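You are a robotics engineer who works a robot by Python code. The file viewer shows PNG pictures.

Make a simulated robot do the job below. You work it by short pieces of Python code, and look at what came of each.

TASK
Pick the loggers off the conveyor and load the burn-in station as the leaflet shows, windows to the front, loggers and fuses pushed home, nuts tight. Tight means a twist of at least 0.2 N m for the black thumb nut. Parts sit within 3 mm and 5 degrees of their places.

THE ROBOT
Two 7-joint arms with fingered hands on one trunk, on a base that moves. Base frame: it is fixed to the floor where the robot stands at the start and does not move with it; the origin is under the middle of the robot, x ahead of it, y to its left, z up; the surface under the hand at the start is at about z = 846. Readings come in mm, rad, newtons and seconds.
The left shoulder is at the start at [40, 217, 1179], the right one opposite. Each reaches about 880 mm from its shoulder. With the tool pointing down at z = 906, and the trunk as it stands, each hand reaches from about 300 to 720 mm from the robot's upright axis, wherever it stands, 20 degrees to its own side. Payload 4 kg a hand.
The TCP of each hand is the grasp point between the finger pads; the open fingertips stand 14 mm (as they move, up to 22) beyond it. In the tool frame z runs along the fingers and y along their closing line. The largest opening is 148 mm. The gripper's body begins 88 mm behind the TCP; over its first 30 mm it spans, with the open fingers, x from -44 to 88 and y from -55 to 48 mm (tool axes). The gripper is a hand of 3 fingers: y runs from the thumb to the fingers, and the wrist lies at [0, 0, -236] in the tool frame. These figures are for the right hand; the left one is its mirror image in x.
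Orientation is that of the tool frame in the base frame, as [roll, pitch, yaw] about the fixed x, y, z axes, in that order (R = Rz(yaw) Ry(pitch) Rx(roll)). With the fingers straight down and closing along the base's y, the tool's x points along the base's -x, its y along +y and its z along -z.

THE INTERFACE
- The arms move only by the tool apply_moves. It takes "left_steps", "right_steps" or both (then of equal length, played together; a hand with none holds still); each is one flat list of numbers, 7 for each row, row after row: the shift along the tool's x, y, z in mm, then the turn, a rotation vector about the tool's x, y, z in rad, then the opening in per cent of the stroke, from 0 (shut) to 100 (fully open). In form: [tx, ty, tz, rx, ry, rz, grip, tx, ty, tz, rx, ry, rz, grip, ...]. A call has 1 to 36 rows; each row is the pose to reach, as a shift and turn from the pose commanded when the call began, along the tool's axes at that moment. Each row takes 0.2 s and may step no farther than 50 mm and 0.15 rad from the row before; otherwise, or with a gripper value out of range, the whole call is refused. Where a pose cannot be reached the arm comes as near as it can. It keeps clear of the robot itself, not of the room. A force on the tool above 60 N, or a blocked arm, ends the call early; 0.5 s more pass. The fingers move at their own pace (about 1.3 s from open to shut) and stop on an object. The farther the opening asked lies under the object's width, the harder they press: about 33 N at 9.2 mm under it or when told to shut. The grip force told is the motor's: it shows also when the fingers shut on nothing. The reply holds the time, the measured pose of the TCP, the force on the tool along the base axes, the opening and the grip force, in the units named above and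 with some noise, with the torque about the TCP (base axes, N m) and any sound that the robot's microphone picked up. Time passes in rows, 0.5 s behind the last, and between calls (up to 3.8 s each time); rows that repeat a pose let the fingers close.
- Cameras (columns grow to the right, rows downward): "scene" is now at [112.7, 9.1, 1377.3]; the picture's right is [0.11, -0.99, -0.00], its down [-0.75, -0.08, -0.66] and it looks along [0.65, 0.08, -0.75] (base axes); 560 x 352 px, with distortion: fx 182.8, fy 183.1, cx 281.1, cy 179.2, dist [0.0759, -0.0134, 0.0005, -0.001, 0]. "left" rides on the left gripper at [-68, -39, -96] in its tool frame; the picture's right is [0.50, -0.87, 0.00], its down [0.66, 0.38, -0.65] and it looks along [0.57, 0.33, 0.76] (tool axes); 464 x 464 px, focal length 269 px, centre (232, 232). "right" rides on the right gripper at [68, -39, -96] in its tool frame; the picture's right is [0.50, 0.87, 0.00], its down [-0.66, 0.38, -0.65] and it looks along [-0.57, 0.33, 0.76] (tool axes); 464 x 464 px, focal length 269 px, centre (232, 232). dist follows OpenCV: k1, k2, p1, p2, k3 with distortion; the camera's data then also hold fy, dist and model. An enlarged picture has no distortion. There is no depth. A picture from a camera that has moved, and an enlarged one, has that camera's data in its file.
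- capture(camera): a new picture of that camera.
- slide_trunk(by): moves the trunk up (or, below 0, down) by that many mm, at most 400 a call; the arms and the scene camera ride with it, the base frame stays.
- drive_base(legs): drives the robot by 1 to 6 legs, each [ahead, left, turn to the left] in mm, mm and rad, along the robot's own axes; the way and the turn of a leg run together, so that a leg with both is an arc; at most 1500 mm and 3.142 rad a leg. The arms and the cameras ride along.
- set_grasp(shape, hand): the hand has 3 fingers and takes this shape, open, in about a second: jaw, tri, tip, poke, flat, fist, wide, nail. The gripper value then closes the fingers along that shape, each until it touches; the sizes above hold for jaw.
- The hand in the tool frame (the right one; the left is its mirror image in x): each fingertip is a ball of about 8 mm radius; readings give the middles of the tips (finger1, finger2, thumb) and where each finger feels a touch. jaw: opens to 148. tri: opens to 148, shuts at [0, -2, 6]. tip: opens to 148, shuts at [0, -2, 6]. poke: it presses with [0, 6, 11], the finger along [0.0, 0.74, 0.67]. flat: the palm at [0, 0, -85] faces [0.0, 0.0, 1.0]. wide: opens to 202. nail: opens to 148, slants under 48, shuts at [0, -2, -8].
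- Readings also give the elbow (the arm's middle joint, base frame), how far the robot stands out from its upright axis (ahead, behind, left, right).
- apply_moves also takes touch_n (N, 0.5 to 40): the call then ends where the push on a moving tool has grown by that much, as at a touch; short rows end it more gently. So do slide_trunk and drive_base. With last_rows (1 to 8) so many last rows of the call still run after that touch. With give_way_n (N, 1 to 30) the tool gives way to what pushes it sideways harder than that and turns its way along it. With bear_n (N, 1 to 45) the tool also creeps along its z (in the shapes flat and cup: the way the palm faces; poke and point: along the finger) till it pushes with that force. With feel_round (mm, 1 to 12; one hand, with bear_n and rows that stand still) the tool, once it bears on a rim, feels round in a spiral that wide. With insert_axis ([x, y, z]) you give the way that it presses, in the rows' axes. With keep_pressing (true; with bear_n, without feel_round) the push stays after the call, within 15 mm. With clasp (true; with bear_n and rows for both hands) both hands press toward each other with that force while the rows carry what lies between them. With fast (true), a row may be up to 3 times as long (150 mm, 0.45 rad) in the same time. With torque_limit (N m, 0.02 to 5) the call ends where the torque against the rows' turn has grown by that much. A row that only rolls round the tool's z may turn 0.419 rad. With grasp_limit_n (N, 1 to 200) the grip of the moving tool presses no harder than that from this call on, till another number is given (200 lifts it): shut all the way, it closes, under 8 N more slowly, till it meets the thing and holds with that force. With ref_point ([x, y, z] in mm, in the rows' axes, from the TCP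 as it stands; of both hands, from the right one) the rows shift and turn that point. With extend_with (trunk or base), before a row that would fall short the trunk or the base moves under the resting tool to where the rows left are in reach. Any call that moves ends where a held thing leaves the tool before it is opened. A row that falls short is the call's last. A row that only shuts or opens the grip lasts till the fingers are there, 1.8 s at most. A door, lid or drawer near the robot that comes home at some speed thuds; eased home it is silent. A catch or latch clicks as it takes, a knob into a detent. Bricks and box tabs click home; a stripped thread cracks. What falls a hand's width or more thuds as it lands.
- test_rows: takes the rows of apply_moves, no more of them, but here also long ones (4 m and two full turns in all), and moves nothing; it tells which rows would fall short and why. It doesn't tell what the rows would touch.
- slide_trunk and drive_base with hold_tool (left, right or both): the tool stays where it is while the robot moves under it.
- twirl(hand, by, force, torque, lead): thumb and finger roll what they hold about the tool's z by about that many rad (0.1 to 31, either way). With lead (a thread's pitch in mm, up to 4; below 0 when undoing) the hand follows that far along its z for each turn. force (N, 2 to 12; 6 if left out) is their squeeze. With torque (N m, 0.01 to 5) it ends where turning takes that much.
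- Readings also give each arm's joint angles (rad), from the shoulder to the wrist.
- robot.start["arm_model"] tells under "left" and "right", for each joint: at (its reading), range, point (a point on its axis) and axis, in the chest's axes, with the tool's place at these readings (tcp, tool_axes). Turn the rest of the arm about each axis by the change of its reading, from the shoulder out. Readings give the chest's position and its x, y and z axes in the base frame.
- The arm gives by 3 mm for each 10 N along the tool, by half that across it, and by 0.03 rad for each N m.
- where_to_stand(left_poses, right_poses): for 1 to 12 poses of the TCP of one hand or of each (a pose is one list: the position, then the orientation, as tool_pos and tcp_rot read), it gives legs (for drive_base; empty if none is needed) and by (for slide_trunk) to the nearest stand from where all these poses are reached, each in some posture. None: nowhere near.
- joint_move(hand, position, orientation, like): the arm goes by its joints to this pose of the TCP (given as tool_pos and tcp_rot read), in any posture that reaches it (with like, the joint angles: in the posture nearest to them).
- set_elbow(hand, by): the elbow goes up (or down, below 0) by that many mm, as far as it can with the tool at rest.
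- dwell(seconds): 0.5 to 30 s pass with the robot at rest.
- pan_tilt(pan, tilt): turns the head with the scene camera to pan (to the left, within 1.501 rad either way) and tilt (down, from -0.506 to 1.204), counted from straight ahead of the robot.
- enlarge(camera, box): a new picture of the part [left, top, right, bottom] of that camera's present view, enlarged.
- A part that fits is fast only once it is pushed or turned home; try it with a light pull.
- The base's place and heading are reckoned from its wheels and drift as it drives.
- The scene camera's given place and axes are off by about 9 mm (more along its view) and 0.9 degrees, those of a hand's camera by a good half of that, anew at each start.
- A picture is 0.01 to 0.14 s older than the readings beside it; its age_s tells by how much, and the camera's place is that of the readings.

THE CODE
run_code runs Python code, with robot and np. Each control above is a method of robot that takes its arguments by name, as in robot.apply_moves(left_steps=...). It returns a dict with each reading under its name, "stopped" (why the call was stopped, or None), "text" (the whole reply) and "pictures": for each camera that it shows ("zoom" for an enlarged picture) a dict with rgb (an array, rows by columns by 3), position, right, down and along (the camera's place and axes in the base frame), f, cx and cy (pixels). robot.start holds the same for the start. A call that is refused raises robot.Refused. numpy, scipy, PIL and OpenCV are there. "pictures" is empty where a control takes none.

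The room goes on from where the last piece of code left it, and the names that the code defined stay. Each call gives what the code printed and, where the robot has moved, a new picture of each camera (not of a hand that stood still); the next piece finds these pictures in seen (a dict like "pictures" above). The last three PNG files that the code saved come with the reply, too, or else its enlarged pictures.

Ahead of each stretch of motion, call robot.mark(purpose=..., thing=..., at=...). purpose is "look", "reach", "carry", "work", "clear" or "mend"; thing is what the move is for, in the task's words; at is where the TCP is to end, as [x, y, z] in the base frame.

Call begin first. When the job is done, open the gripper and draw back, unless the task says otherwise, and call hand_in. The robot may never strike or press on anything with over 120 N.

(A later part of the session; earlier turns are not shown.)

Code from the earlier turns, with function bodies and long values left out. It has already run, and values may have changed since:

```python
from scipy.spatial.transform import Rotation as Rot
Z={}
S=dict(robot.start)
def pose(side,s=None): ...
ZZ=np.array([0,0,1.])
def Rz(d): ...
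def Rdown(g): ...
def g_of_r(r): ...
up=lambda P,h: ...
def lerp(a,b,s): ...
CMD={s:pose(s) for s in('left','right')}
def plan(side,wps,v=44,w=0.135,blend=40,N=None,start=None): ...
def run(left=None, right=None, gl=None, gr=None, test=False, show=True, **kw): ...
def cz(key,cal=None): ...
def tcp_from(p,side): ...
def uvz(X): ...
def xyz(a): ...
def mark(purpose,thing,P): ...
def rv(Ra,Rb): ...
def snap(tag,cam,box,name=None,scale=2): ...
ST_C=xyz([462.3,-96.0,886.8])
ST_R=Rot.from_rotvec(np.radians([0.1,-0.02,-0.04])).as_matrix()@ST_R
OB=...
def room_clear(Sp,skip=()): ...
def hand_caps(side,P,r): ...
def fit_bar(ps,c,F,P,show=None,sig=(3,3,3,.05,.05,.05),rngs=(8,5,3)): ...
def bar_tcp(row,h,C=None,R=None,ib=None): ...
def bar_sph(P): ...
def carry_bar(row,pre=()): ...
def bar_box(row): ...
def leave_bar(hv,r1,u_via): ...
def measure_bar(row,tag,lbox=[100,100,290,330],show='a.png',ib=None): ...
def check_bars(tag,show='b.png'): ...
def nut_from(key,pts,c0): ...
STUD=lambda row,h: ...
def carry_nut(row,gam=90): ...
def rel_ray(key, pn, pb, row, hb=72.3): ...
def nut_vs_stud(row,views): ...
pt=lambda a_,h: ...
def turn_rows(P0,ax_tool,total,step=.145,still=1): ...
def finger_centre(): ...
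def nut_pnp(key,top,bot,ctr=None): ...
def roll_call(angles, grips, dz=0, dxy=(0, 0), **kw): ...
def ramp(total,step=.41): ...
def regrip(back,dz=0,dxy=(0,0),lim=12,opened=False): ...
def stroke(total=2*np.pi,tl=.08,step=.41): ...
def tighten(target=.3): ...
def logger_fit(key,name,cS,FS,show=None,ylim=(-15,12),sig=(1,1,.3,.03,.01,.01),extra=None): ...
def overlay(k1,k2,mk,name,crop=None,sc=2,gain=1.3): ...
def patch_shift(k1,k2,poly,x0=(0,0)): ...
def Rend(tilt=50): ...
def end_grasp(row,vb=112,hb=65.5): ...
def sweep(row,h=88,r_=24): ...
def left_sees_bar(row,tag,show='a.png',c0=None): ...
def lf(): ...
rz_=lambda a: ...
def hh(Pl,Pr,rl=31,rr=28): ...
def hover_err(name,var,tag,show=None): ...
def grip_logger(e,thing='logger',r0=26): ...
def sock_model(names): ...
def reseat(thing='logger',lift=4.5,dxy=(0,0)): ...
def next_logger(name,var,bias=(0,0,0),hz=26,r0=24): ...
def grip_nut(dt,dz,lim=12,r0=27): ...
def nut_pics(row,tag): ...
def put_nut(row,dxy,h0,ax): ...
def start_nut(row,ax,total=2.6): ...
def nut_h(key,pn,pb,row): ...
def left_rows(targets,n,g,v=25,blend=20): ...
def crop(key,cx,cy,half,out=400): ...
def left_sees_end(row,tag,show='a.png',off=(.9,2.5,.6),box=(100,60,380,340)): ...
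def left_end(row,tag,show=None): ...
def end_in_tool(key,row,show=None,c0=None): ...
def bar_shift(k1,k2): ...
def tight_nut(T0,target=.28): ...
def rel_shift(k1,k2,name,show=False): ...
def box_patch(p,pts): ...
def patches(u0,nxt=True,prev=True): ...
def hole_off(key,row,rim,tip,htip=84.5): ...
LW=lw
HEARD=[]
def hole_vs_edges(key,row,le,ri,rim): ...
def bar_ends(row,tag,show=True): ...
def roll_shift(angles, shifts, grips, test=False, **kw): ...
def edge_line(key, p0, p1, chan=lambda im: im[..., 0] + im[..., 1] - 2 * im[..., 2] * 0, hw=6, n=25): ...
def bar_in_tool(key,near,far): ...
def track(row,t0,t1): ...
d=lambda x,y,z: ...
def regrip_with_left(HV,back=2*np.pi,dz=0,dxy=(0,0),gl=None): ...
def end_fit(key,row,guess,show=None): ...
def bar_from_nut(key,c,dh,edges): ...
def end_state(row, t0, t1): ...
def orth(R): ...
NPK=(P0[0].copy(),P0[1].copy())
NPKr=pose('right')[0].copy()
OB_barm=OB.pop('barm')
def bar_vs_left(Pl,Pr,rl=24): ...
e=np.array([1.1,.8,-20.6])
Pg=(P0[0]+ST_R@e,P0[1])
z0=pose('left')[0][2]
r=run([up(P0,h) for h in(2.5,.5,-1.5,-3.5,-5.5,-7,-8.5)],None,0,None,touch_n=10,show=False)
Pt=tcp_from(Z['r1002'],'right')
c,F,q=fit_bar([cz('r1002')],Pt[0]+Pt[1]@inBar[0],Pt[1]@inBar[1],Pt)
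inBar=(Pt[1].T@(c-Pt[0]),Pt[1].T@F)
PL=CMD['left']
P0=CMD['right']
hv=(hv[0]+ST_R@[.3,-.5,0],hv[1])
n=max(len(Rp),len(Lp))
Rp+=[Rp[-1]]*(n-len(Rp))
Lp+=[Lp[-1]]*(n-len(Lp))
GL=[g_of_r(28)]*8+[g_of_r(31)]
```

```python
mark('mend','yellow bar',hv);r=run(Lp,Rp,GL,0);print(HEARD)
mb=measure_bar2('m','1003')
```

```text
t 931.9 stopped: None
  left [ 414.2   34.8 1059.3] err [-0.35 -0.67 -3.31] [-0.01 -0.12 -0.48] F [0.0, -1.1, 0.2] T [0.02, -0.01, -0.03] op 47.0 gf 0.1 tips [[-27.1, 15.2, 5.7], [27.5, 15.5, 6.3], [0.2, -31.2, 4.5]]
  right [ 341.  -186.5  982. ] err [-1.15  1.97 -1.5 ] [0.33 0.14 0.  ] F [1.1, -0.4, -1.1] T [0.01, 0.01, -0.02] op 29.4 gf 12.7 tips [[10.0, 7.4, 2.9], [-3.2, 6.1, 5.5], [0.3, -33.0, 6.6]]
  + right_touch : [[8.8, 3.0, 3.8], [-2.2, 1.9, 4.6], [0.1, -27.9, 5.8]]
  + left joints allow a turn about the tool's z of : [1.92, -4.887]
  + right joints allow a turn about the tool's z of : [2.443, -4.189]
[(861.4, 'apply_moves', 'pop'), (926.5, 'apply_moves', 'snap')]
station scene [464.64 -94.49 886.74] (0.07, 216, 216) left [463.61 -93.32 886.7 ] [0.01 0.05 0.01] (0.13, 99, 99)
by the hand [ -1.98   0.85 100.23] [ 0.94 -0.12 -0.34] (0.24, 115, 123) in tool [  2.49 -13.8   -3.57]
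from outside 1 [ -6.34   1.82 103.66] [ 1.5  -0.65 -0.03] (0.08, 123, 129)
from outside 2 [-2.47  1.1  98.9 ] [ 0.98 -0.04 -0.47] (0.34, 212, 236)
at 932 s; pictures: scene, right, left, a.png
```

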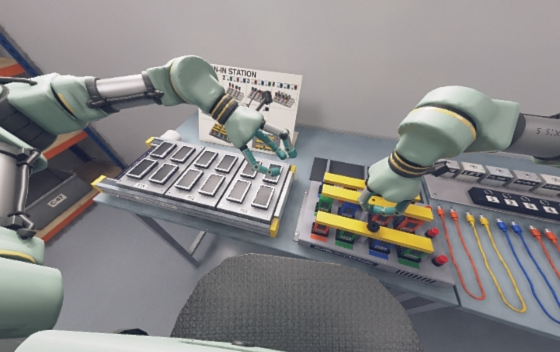

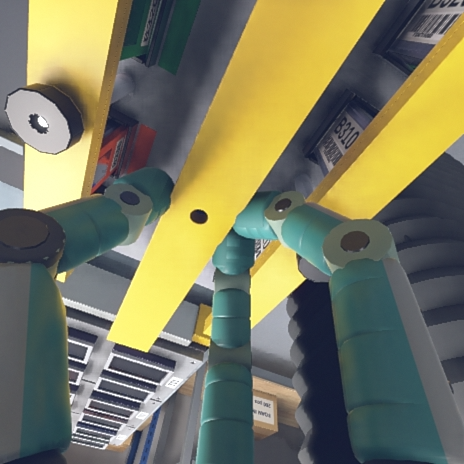

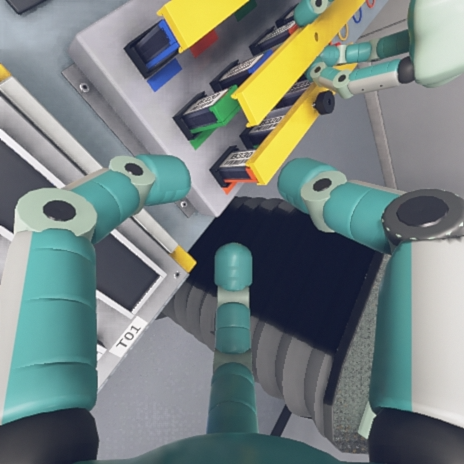

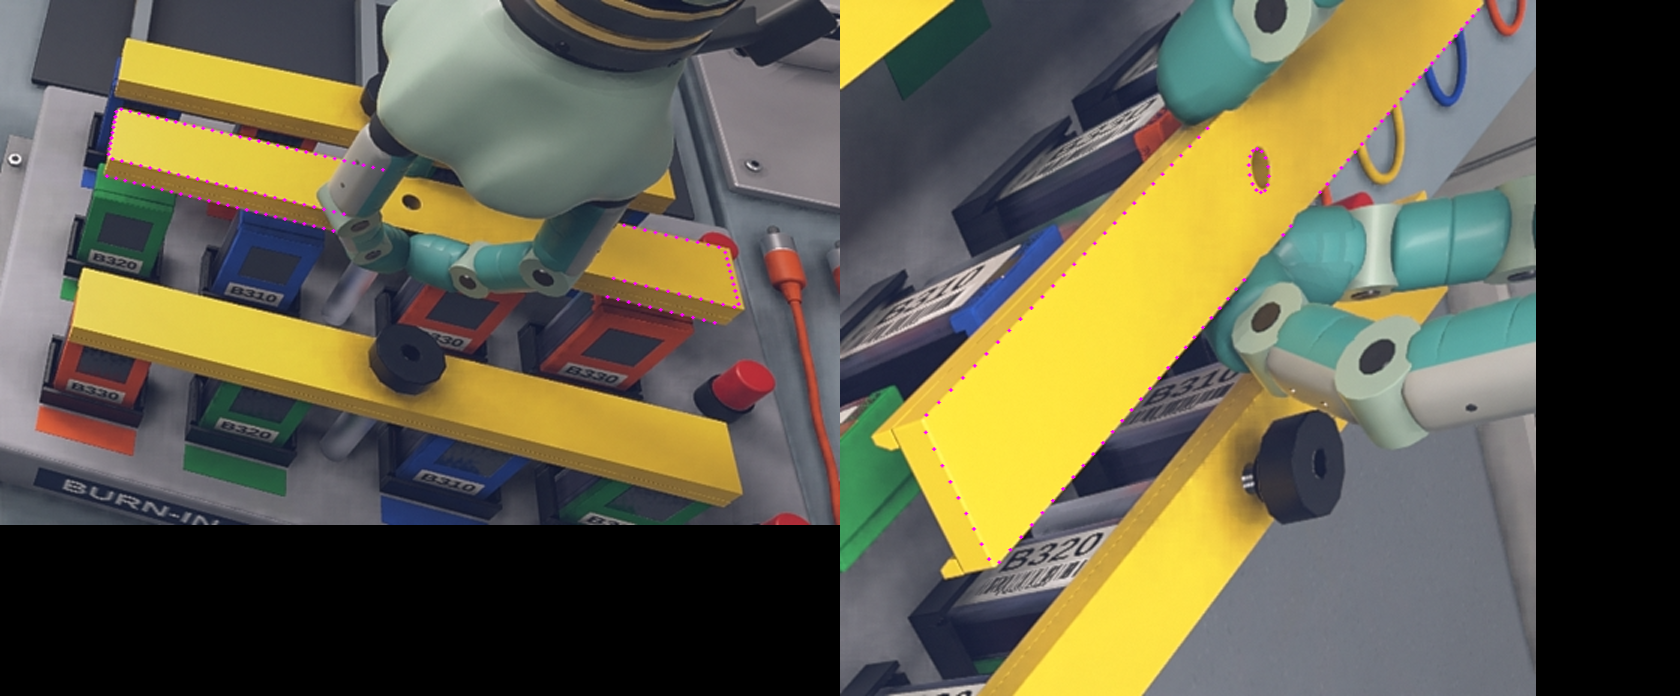

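```python
inBar=(mb['Pt'][1].T@(ST_C+ST_R@mb['ch']-mb['Pt'][0]) if np.abs(mb['ch']).max()<300 and False else inBar[0],inBar[1])
print(mb['c'],mb['ch'])
P0=CMD['right'];c,F=mb['c'].copy(),mb['F'];dxy=np.array([2.5,-.4])
Rc=ST_R@Rot.from_rotvec(-Rot.from_matrix(F).as_rotvec()).as_matrix()@ST_R.T;arm=P0[1]@inBar[0];Rp=[]
for i,h in enumerate((97,95,93,91,89,86,83,80.5)):
    a_=.6 if i==0 else 1;Rr=lerp((arm,P0[1]),(arm,Rc@P0[1]),a_)[1];Rp.append((P0[0]+arm+ST_R@np.r_[dxy*a_,h-c[2]]-Rr@inBar[0],Rr))
z0=pose('right')[0];mark('mend','yellow bar',Rp[-1]);r=run(None,Rp,None,0,touch_n=4);print('moved',ST_R.T@(pose('right')[0]-z0),HEARD)
snap('r1004h','right',[178,194,222,238],'b.png',2);mb2=measure_bar2('m','1004')
```

```text
[-72.47   1.1   98.9 ] [-71.98   0.85 100.23]
t 933.9 stopped: None
  right [ 343.8 -187.9  963.3] err [-0.59  1.75 -1.75] [ 0.15 -0.05  0.05] F [0.1, 0.3, 0.4] T [-0.01, 0.05, -0.01] op 29.4 gf 13.5 tips [[10.0, 7.4, 2.9], [-3.2, 6.1, 5.5], [0.3, -33.0, 6.6]]
  + right_touch : [[7.9, 3.4, 3.4], [-2.6, 2.3, 4.9], [-0.3, -28.4, 6.5]]
  + right joints allow a turn about the tool's z of : [2.443, -4.363]
moved [  3.07  -0.67 -18.7 ] [(861.4, 'apply_moves', 'pop'), (926.5, 'apply_moves', 'snap')]
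station scene [464.66 -94.6  886.82] (0.08, 235, 236) left [463.51 -93.45 886.72] [-0.01  0.04  0.01] (0.13, 113, 113)
by the hand [ 0.97  0.31 81.33] [ 0.39 -0.92  0.18] (0.19, 118, 122) in tool [  2.66 -13.84  -3.82]
from outside 1 [-3.46  1.67 85.13] [ 0.57 -0.82  0.64] (0.07, 125, 131)
from outside 2 [ 0.4   1.02 80.17] [-0.11 -0.21  0.13] (0.34, 213, 237)
at 934 s; pictures: scene, right, b.png, a.png
```

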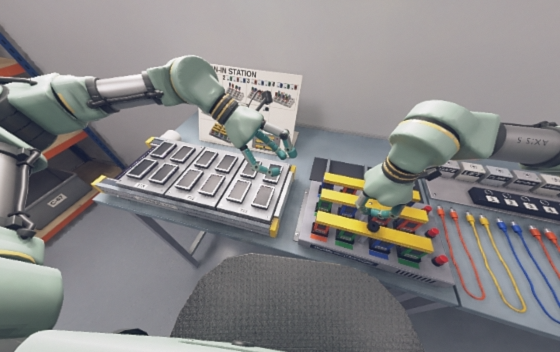

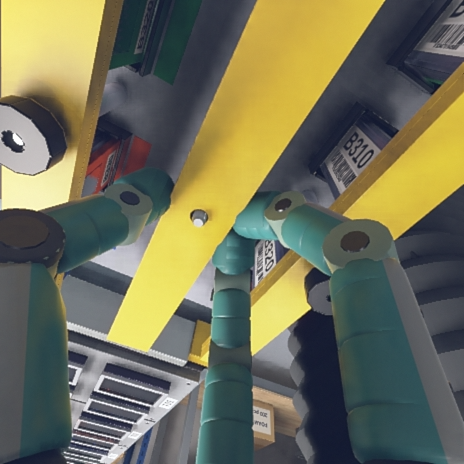

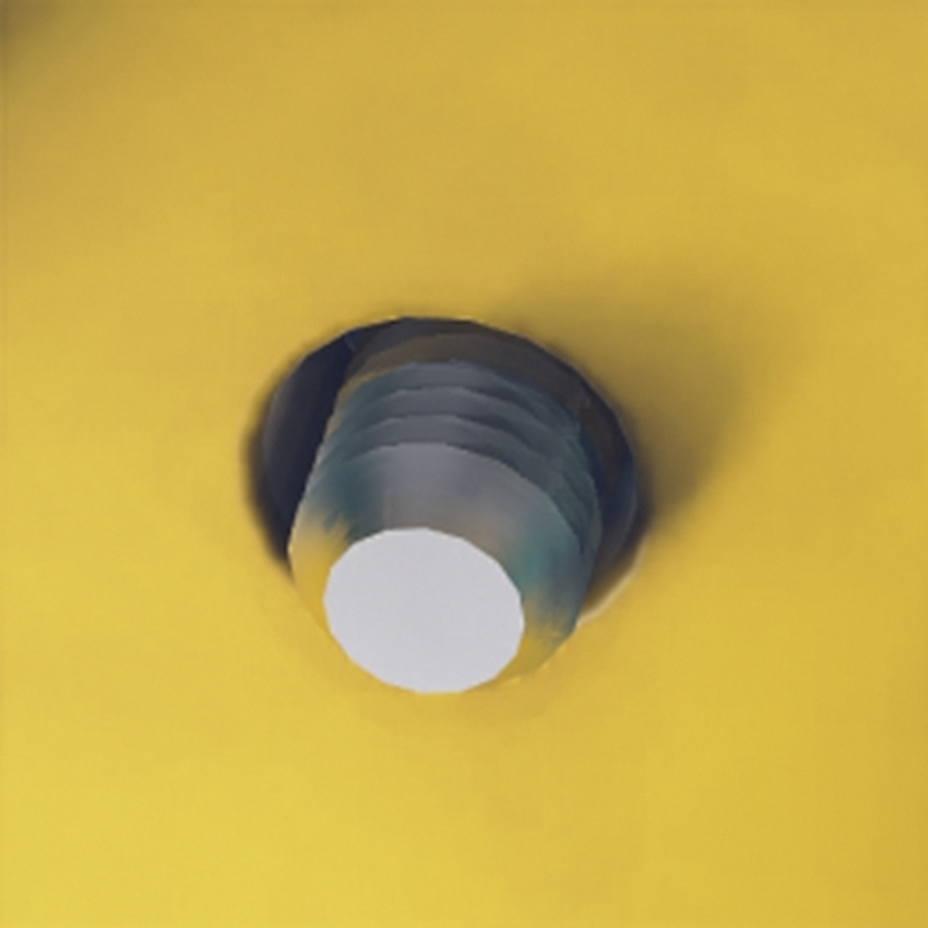

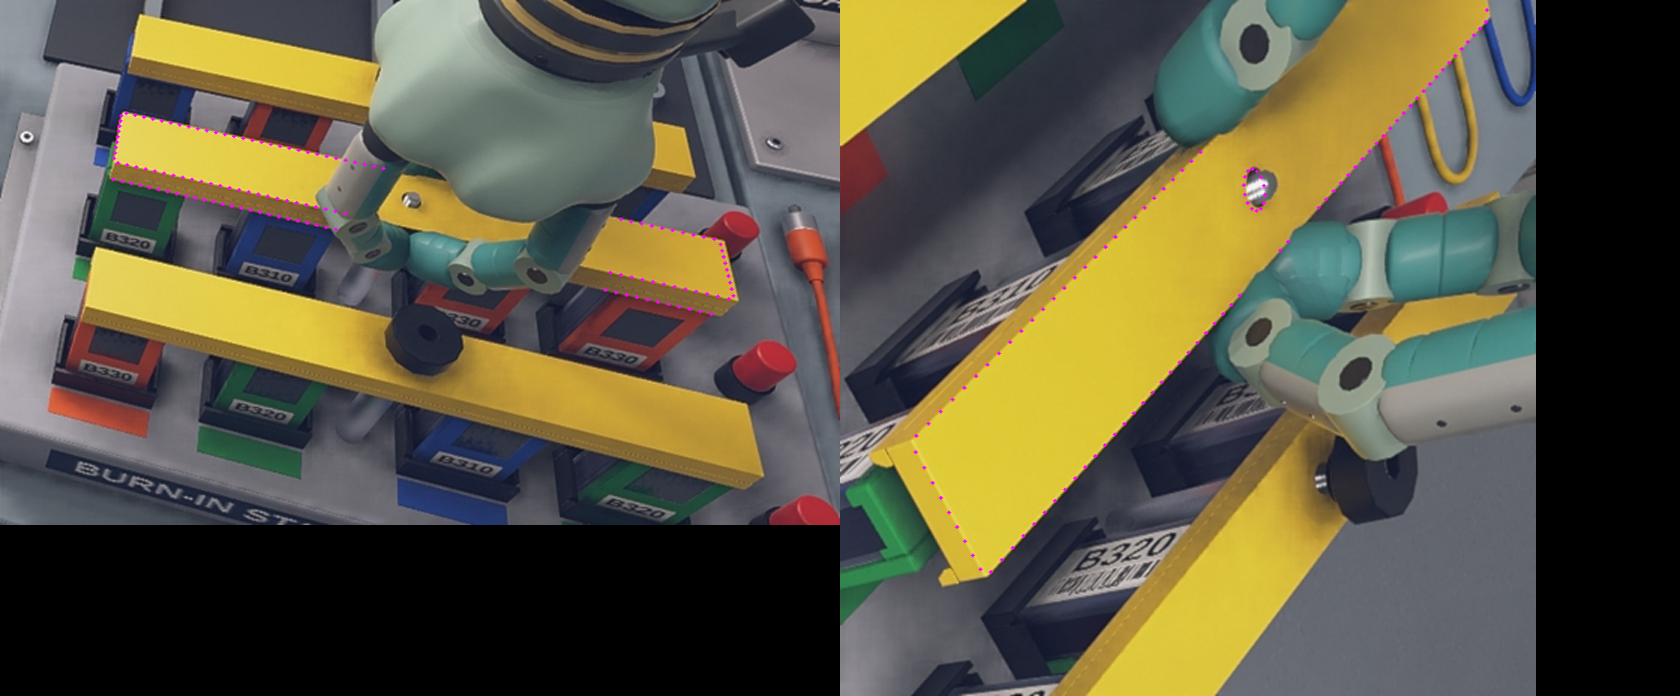

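```python
P0=CMD['right'];Rc=Rz(-.2);Rp=[]
for i,dh in enumerate((2,4,5.5,7,8,9,10)):
    Rr=Rc@P0[1];Rp.append((P0[0]+P0[1]@inBar[0]-dh*ZZ-Rr@inBar[0],Rr))
z0=pose('right')[0];mark('mend','yellow bar',Rp[-3]);r=run(None,Rp,None,0,touch_n=2.5);mv_=ST_R.T@(pose('right')[0]-z0);print('moved',mv_,HEARD)
if r['stopped']: CMD['right']=(np.r_[Rp[-1][0][:2],P0[0][2]+mv_[2]],Rp[-1][1])
snap('r1005h','right',[178,194,222,238],'b.png',2);mb2=measure_bar2('m','1005')
```

```text
t 936.0 stopped: stopped in row 7 (right hand): the force on the tool changed by as much as was asked; the commanded pose now lies on the row's line, as far along as the tool got
  right [ 342.5 -187.7  955.3] err [-1.91  1.91  0.25] [ 0.15 -0.05  0.25] F [-0.4, 0.2, 0.2] T [0.02, 0.0, 0.03] op 29.4 gf 13.1 tips [[10.0, 7.4, 2.9], [-3.2, 6.1, 5.5], [0.3, -33.0, 6.6]]
  + right_touch : [[7.7, 3.3, 4.4], [-2.1, 1.7, 5.5], [-0.5, -28.5, 5.3]]
  + right joints allow a turn about the tool's z of : [2.443, -4.363]
  + stopped in row 7 (right hand) : the force on the tool changed by as much as was asked; the commanded pose now lies on the row's line, as far along as the tool got
moved [-1.31 -0.15 -8.  ] [(861.4, 'apply_moves', 'pop'), (926.5, 'apply_moves', 'snap')]
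station scene [464.66 -94.57 886.84] (0.08, 248, 248) left [463.6  -93.45 886.66] [0.   0.06 0.02] (0.13, 111, 111)
by the hand [ 0.2   0.38 73.33] [-0.25 -0.88  0.22] (0.15, 116, 123) in tool [  2.55 -13.82  -3.91]
from outside 1 [-3.55  1.21 76.87] [ 0.37 -0.87  0.52] (0.09, 126, 132)
from outside 2 [-0.12  0.74 72.36] [-0.19 -0.31  0.09] (0.32, 207, 236)
at 936 s; pictures: scene, right, b.png, a.png
```

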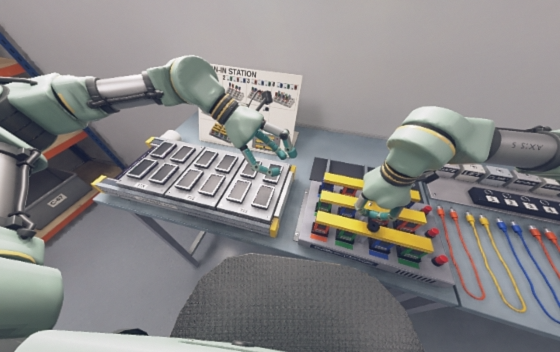

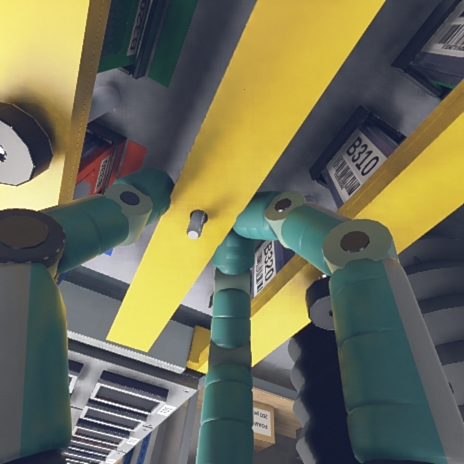

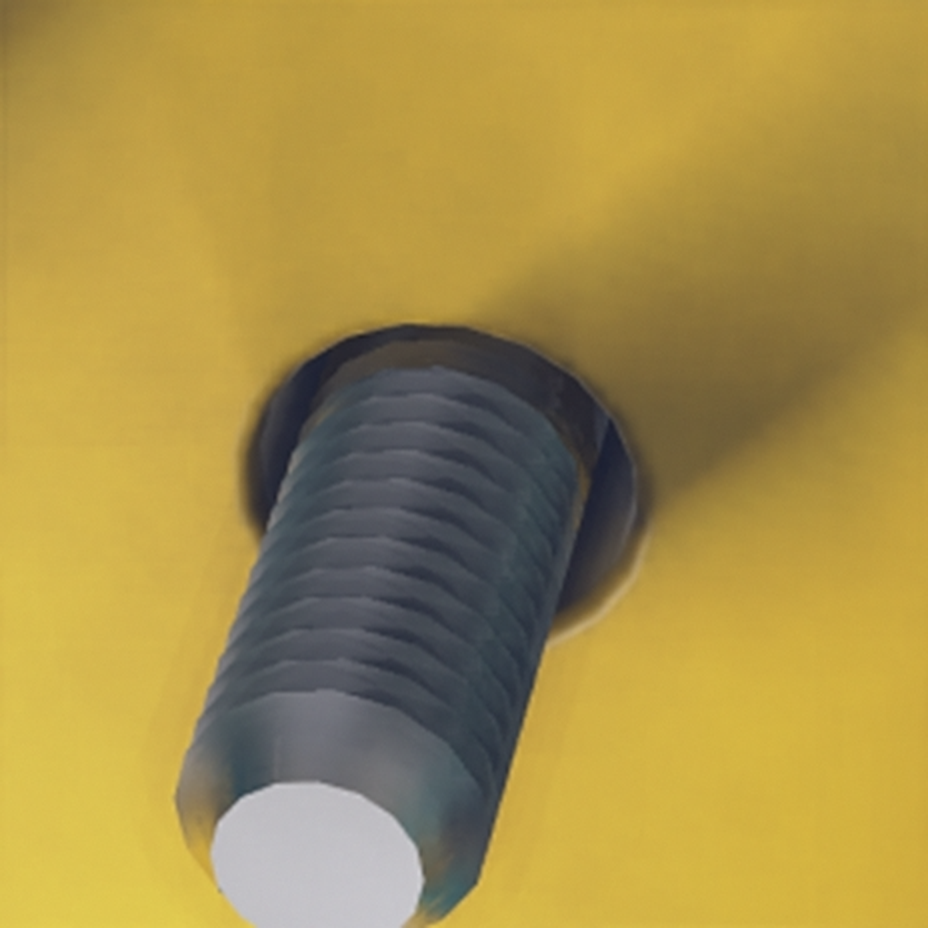

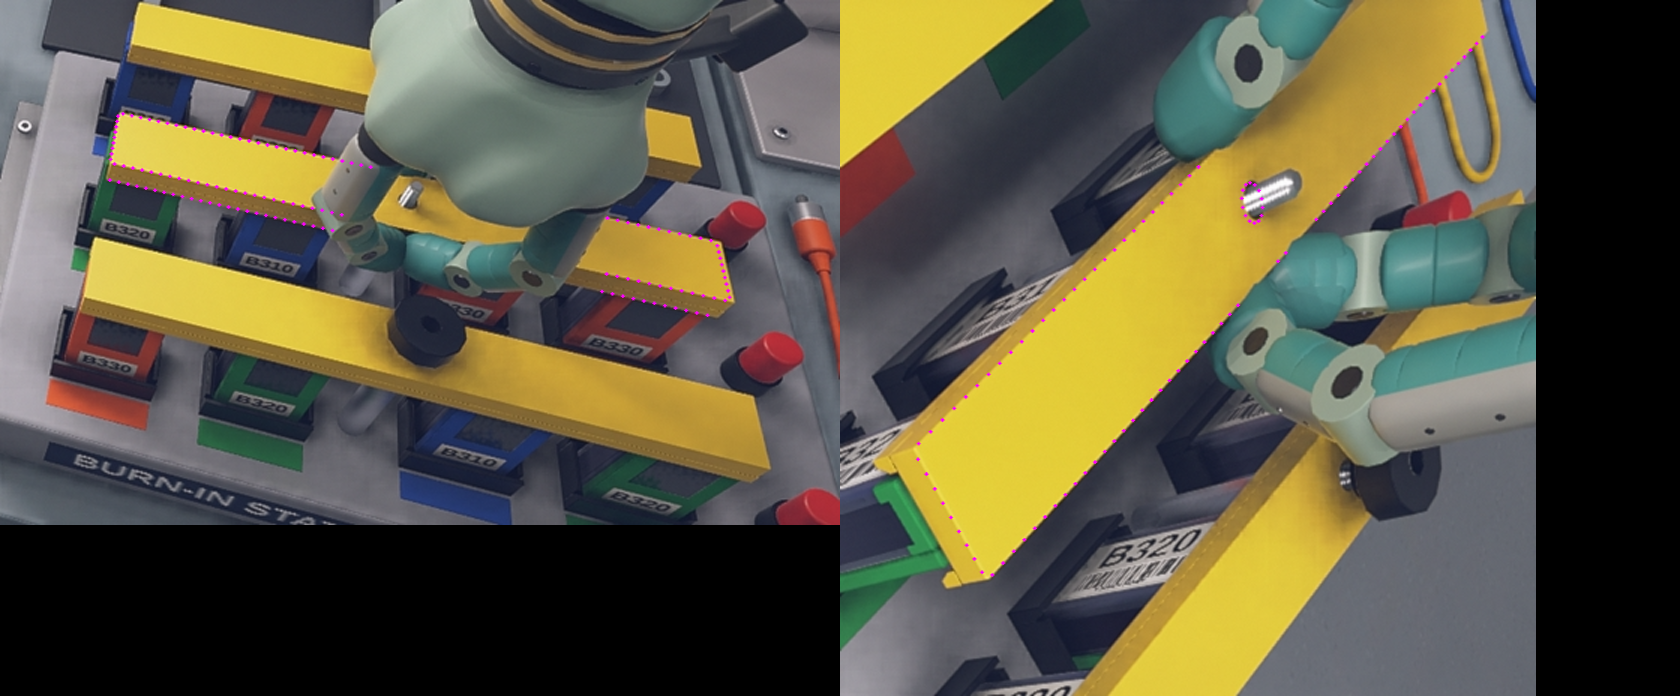

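```python
P0=CMD['right'];mark('mend','yellow bar',P0)
r=run(None,[P0]*4,None,[0,0,0,g_of_r(39)],grasp_limit_n=3);print(HEARD)
snap('r1006h','right',[180,194,224,238],'b.png',2);check_bars('1006')
```

```text
t 938.0 stopped: None
  right [ 342.6 -187.7  955.1] err [-1.81  1.91 -1.95] [ 0.15 -0.05  0.25] F [-0.1, -0.6, 0.2] T [-0.02, 0.02, 0.0] op 61.5 gf 0.1 tips [[33.2, 19.4, 6.9], [-34.4, 20.2, 5.6], [0.2, -39.5, 6.7]]
  + left_mean force : [-0.03, -0.09, 0.16]
  + right_mean force : [-0.25, -0.12, 0.67]
  + right joints allow a turn about the tool's z of : [2.443, -4.363]
[(861.4, 'apply_moves', 'pop'), (926.5, 'apply_moves', 'snap')]
b [-4.34  1.15 77.04] [ 0.52 -0.17 -0.1 ] (0.09, 95, 165)
m [-3.21  1.5  76.96] [ 0.47 -0.   -0.07] (0.1, 135, 165)
f [-1.96  2.55 76.97] [0.66 0.04 0.23] (0.07, 162, 165)
at 938 s; pictures: scene, right, b.png
```

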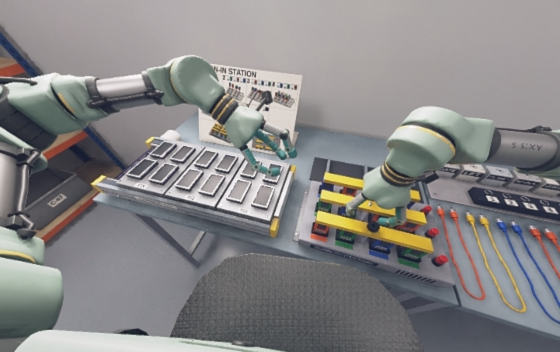

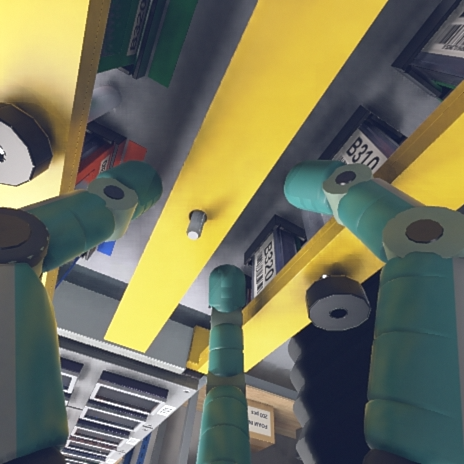

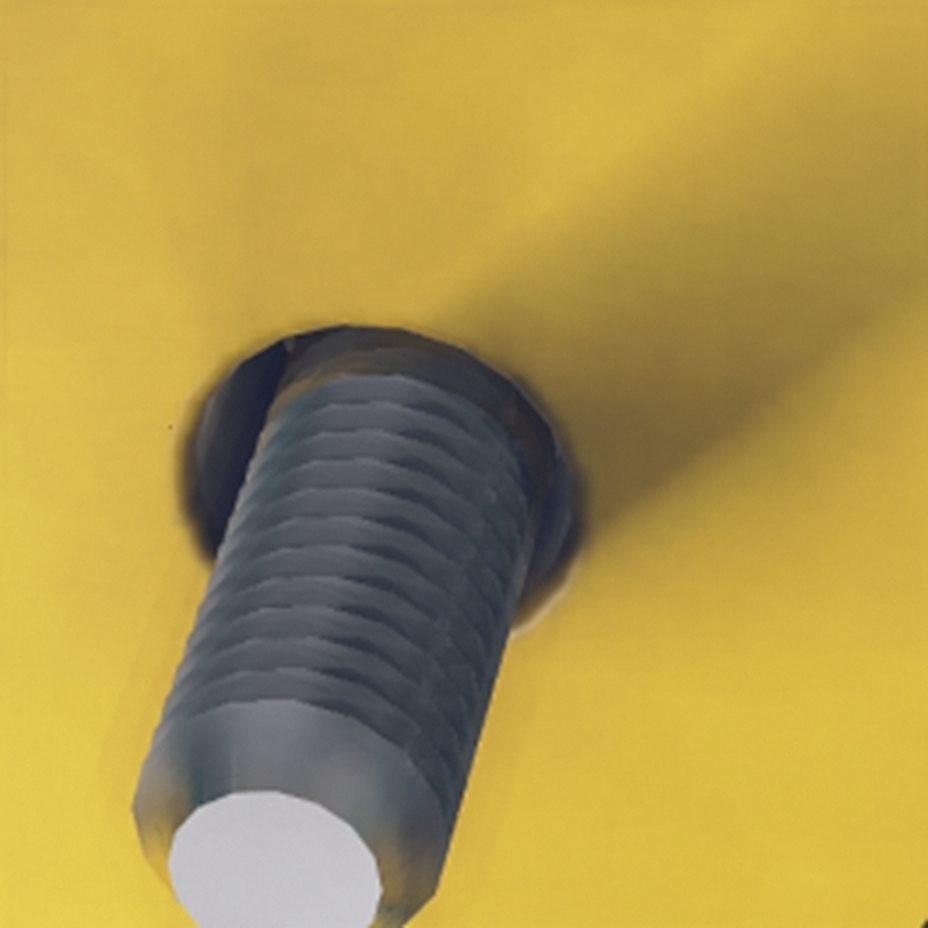

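```python
OB['barm']=OB_barm;bar_ends('m','1006',False)
P0=CMD['right'];u0=uvz(P0[0]);hv=up(NPK,26);uh=uvz(hv[0])
Rp=[up(P0,5)]+plan('right',[up(P0,44),(xyz([uh[0]-6,uh[1]+4,u0[2]+46]),hv[1]),(xyz([uh[0],uh[1],uh[2]+30]),hv[1]),hv],start=up(P0,5),blend=[15,45,15],v=38)
G=[g_of_r(39)]*3+[g_of_r(27)]*(len(Rp)-3)
cl=[room_clear(hand_caps('right',P,39 if i<4 else 28),('table',)) for i,P in enumerate(Rp)];print(len(Rp),cl)
rt=run(None,Rp,None,G,test=True)
if min(c_[1] for c_ in cl[2:])>6:
    mark('reach','black thumb nut',hv);r=run(None,Rp,None,G);print(HEARD)
    snap('r1007','right',[150,150,300,300],'a.png',2);check_bars('1007')
```

```text
13 [('barm', 5), ('barm', 7), ('barm', 24), ('nutb', 18), ('nutb', 21), ('nutb', 23), ('barb', 29), ('barb', 43), ('barb', 55), ('barb', 53), ('deck', 44), ('deck', 36), ('deck', 34)]
every row is in reach
t 941.1 stopped: None
  right [ 482.  -356.4  885.2] err [-2.68  2.68 -1.7 ] [-0.2   0.15  0.19] F [0.0, -0.1, 0.4] T [0.02, -0.01, 0.0] op 37.0 gf 0.0 tips [[23.2, 14.8, 5.8], [-22.3, 14.4, 6.2], [0.0, -26.5, 5.9]]
  + right joints allow a turn about the tool's z of : [3.142, -3.316]
[(861.4, 'apply_moves', 'pop'), (926.5, 'apply_moves', 'snap')]
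b [-4.98  1.26 77.71] [ 0.73 -0.08  0.11] (0.08, 151, 165)
m [-3.34  1.55 77.17] [ 0.53 -0.   -0.01] (0.07, 165, 165)
f [-2.08  2.64 77.24] [ 0.7  -0.01  0.26] (0.07, 163, 165)
at 941 s; pictures: scene, right, a.png
```

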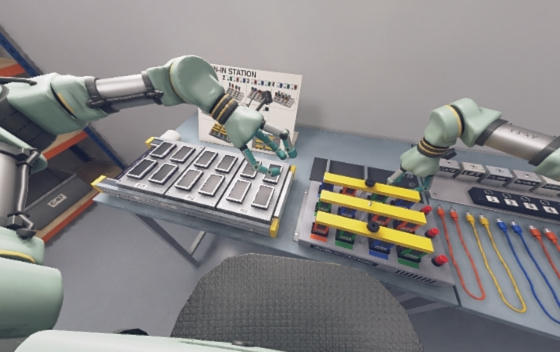

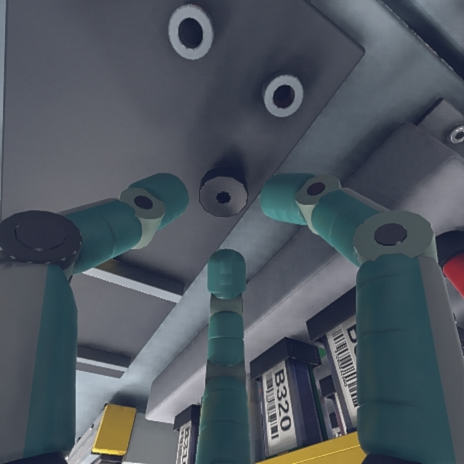

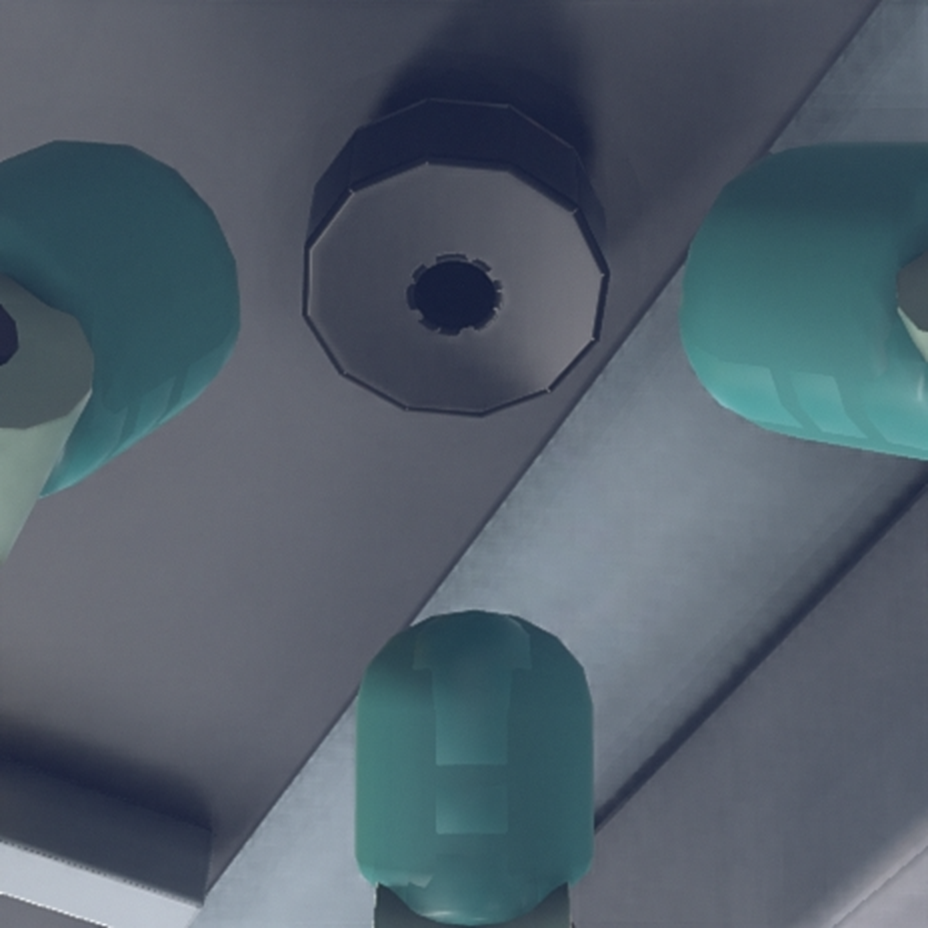

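```python
pts=[(426,159),(510,168),(579,209),(610,274),(598,342),(552,393),(482,416),(406,410),(341,376),(303,315),(306,247),(350,189)]
c,e,az=nut_from('r1007',pts,np.r_[NPKr[:2],862]);t,R=tcp_from(Z['r1007'],'right');it=R.T@(c-t);print(uvz(c),e,it,R.T@(NPKr-pose('right')[0]))
assert np.abs(it[:2]).max()<5 and 20<it[2]<28
r=grip_nut((it[0]-.2,it[1]-.9),it[2]-1.0);print(S['right_touch'],HEARD)
snap('r1008','right',[182,162,272,252],'a.png',2)
```

```text
[ 559.84 -220.52  862.9 ] 0.19 [ 1.12 -1.8  21.99] [ 1.18 -2.24 24.41]
t 943.4 stopped: None
  right [ 484.7 -360.   864.3] err [-2.35  0.65 -1.61] [-0.21  0.09  0.19] F [0.2, 0.1, -0.4] T [-0.02, 0.01, 0.01] op 20.1 gf 11.5 tips [[16.1, 9.1, 5.6], [-15.0, 8.4, 5.8], [0.2, -15.6, 4.7]]
  + left_mean force : [0.08, 0.08, 0.25]
  + right_mean force : [-0.06, -0.09, 0.43]
  + right_touch : [[11.8, 6.7, 6.6], [-9.7, 6.5, 5.8], [0.7, -9.6, 5.5]]
  + right joints allow a turn about the tool's z of : [3.142, -3.316]
None
[[11.8, 6.7, 6.6], [-9.7, 6.5, 5.8], [0.7, -9.6, 5.5]] [(861.4, 'apply_moves', 'pop'), (926.5, 'apply_moves', 'snap')]
at 943 s; pictures: scene, right, a.png
```

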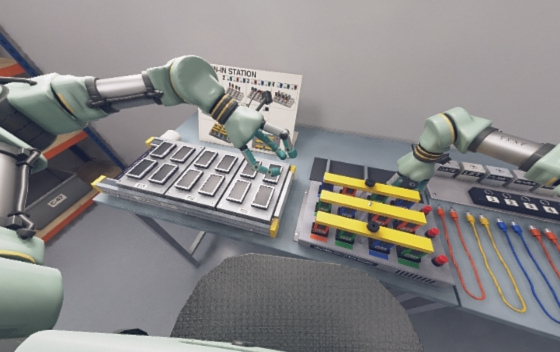

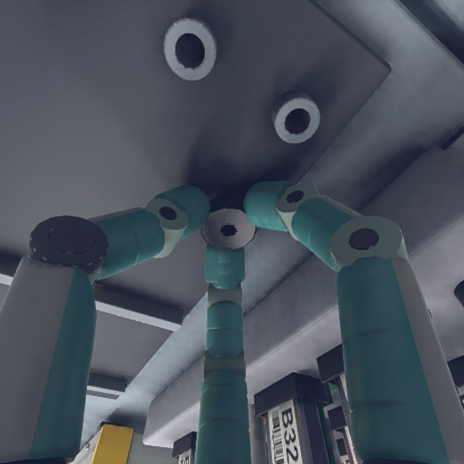

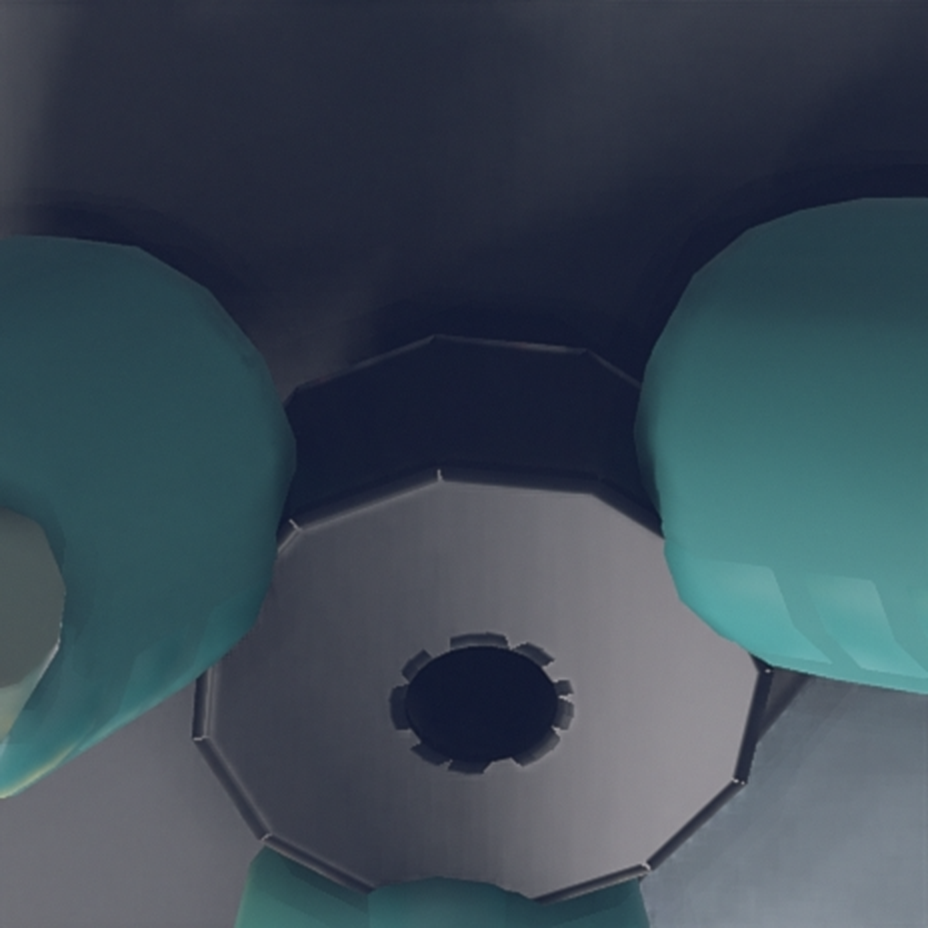

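```python
P0=CMD['right'];Rg=Rdown(75.3);hv=(STUD('m',106)+ST_R@[3.7,.7,0],Rg);u0=uvz(P0[0]);zt=hv[0][2]+8
pre=[up(P0,3),up(P0,11)];d=(P0[0]-hv[0])[:2];d/=np.linalg.norm(d)
Rp=pre+plan('right',[(xyz([u0[0]-5,u0[1]+4,zt+4]),Rg),(np.r_[hv[0][:2]+d*14,zt],Rg),hv],start=pre[-1],blend=[50,10],v=36)
cl=[room_clear(np.r_[hand_caps('right',P,18),[np.r_[P[0]-[0,0,7],8.5]]],('table',)) for P in Rp];print(len(Rp),[x[1] for x in cl])
assert min(x[1] for x in cl)>5
mark('carry','black thumb nut',hv);r=run(None,Rp,None,0);print(HEARD)
nut_pics('m','1009')
```

```text
13 [34, 37, 41, 48, 57, 61, 50, 34, 28, 18, 16, 16, 10]
t 946.5 stopped: None
  right [ 355.4 -193.7  991.1] err [-2.32  1.32 -1.71] [0.11 0.18 0.25] F [0.6, -0.6, 0.1] T [-0.03, 0.04, 0.0] op 19.0 gf 12.7 tips [[16.1, 9.1, 5.6], [-15.6, 9.0, 4.7], [0.0, -15.9, 6.1]]
  + right_touch : [[12.5, 5.9, 6.0], [-9.3, 7.0, 6.5], [1.0, -10.6, 5.6]]
  + right joints allow a turn about the tool's z of : [2.618, -4.014]
[(861.4, 'apply_moves', 'pop'), (926.5, 'apply_moves', 'snap')]
at 947 s; pictures: scene, right, b.png, a.png, c.png
```

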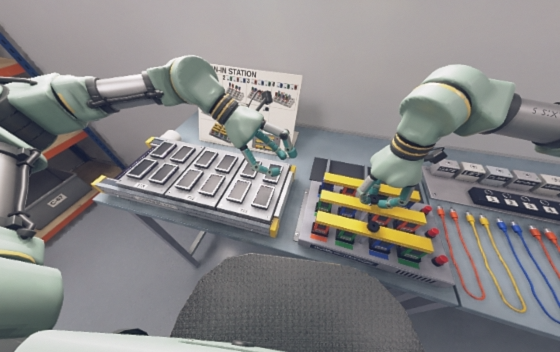

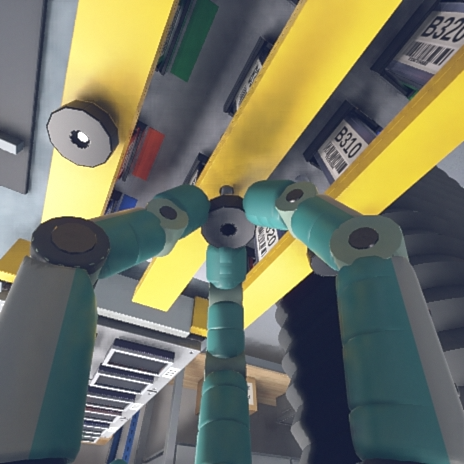

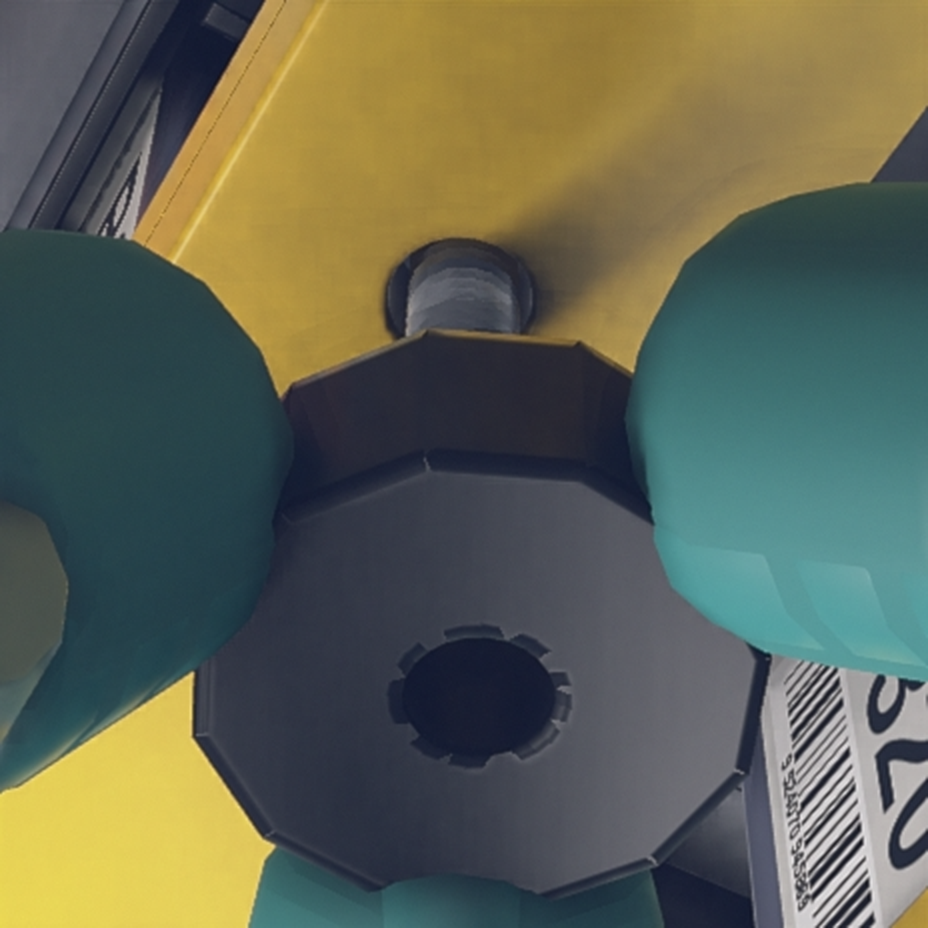

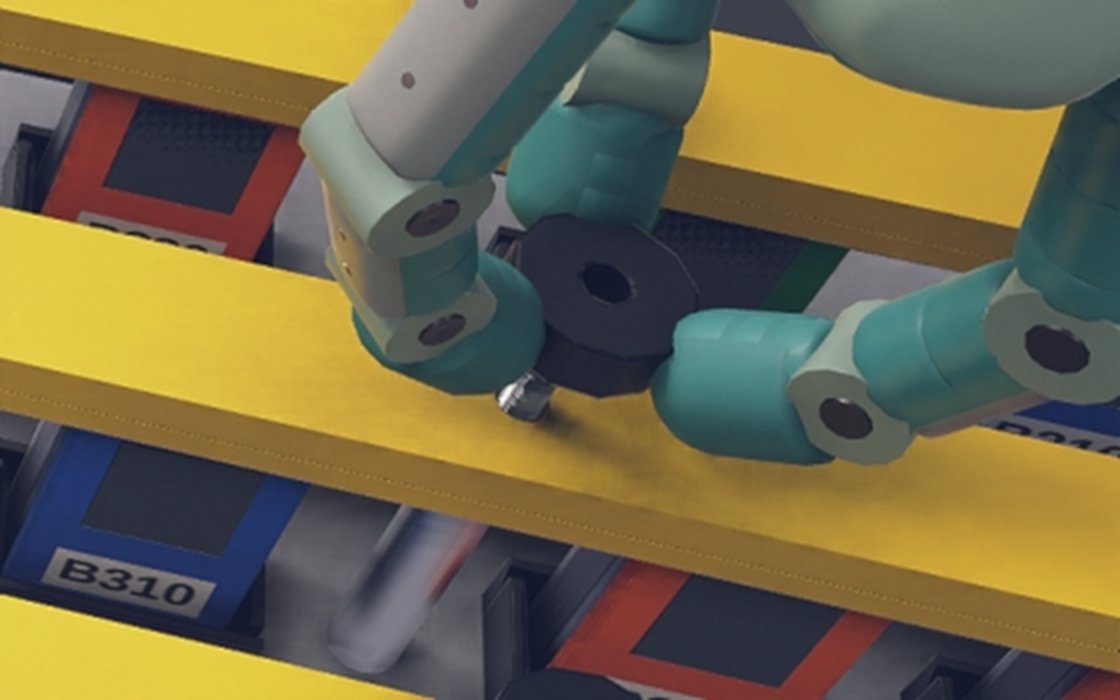

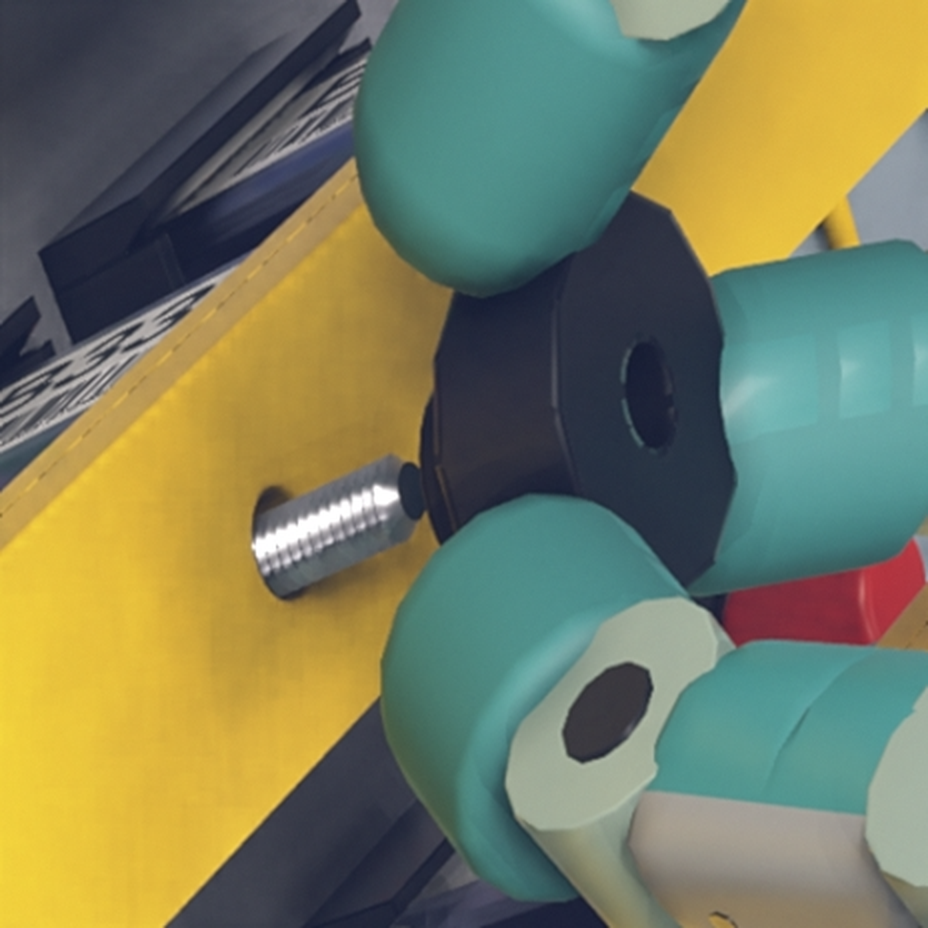

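```python
X=nut_vs_stud('m',[('r1009',(479,696),(460,299)),('s1009',(606,283),(524,398)),('l1009',(649,394),(281,543))]);X=X+[.28,-.1,0];print('from the stud',X)
assert np.abs(X[:2]).max()<3
P0=CMD['right'];z0=pose('right')[0];Pc=(P0[0]+ST_R@np.r_[-X[:2],0],P0[1]);D=X[2]-91.4;mark('carry','black thumb nut',up(Pc,-D))
r=run(None,[up(Pc,-h) for h in np.r_[.8,2.5,np.linspace(4.5,D,5),D+1]],None,0,touch_n=3,show=False)
mv_=ST_R.T@(pose('right')[0]-z0);print('moved',mv_,'top at',X[2]+mv_[2],r.get('heard'),S['right_ft_force'],r['stopped'])
if r['stopped']: CMD['right']=(np.r_[Pc[0][:2],P0[0][2]+mv_[2]],P0[1])
nut_pics('m','1010');print(HEARD,S['right_touch'])
```

```text
shifts [[-0.9, -1.1, -0.5], [-2.4, -0.7, -1.2], [-1.6, -0.2, 1.4]]
[0, 1] [ -1.43   0.02 103.92] [0.07 0.07]
[0, 2] [ -1.17  -0.24 104.36] [0.03 0.03]
[1, 2] [ -1.32  -0.18 104.1 ] [0.3 0.3]
[0, 1, 2] [ -1.31  -0.12 104.14] [0.05 0.3  0.29]
from the stud [ -1.03  -0.22 104.14]
moved [  1.92  -0.24 -12.  ] top at 92.14146806160578 None [1.5, -0.4, 2.3] None
[(861.4, 'apply_moves', 'pop'), (926.5, 'apply_moves', 'snap')] [[10.8, 7.4, 6.2], [-9.5, 6.7, 6.3], [1.1, -11.0, 6.1]]
at 948 s; pictures: scene, right, b.png, a.png, c.png
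```

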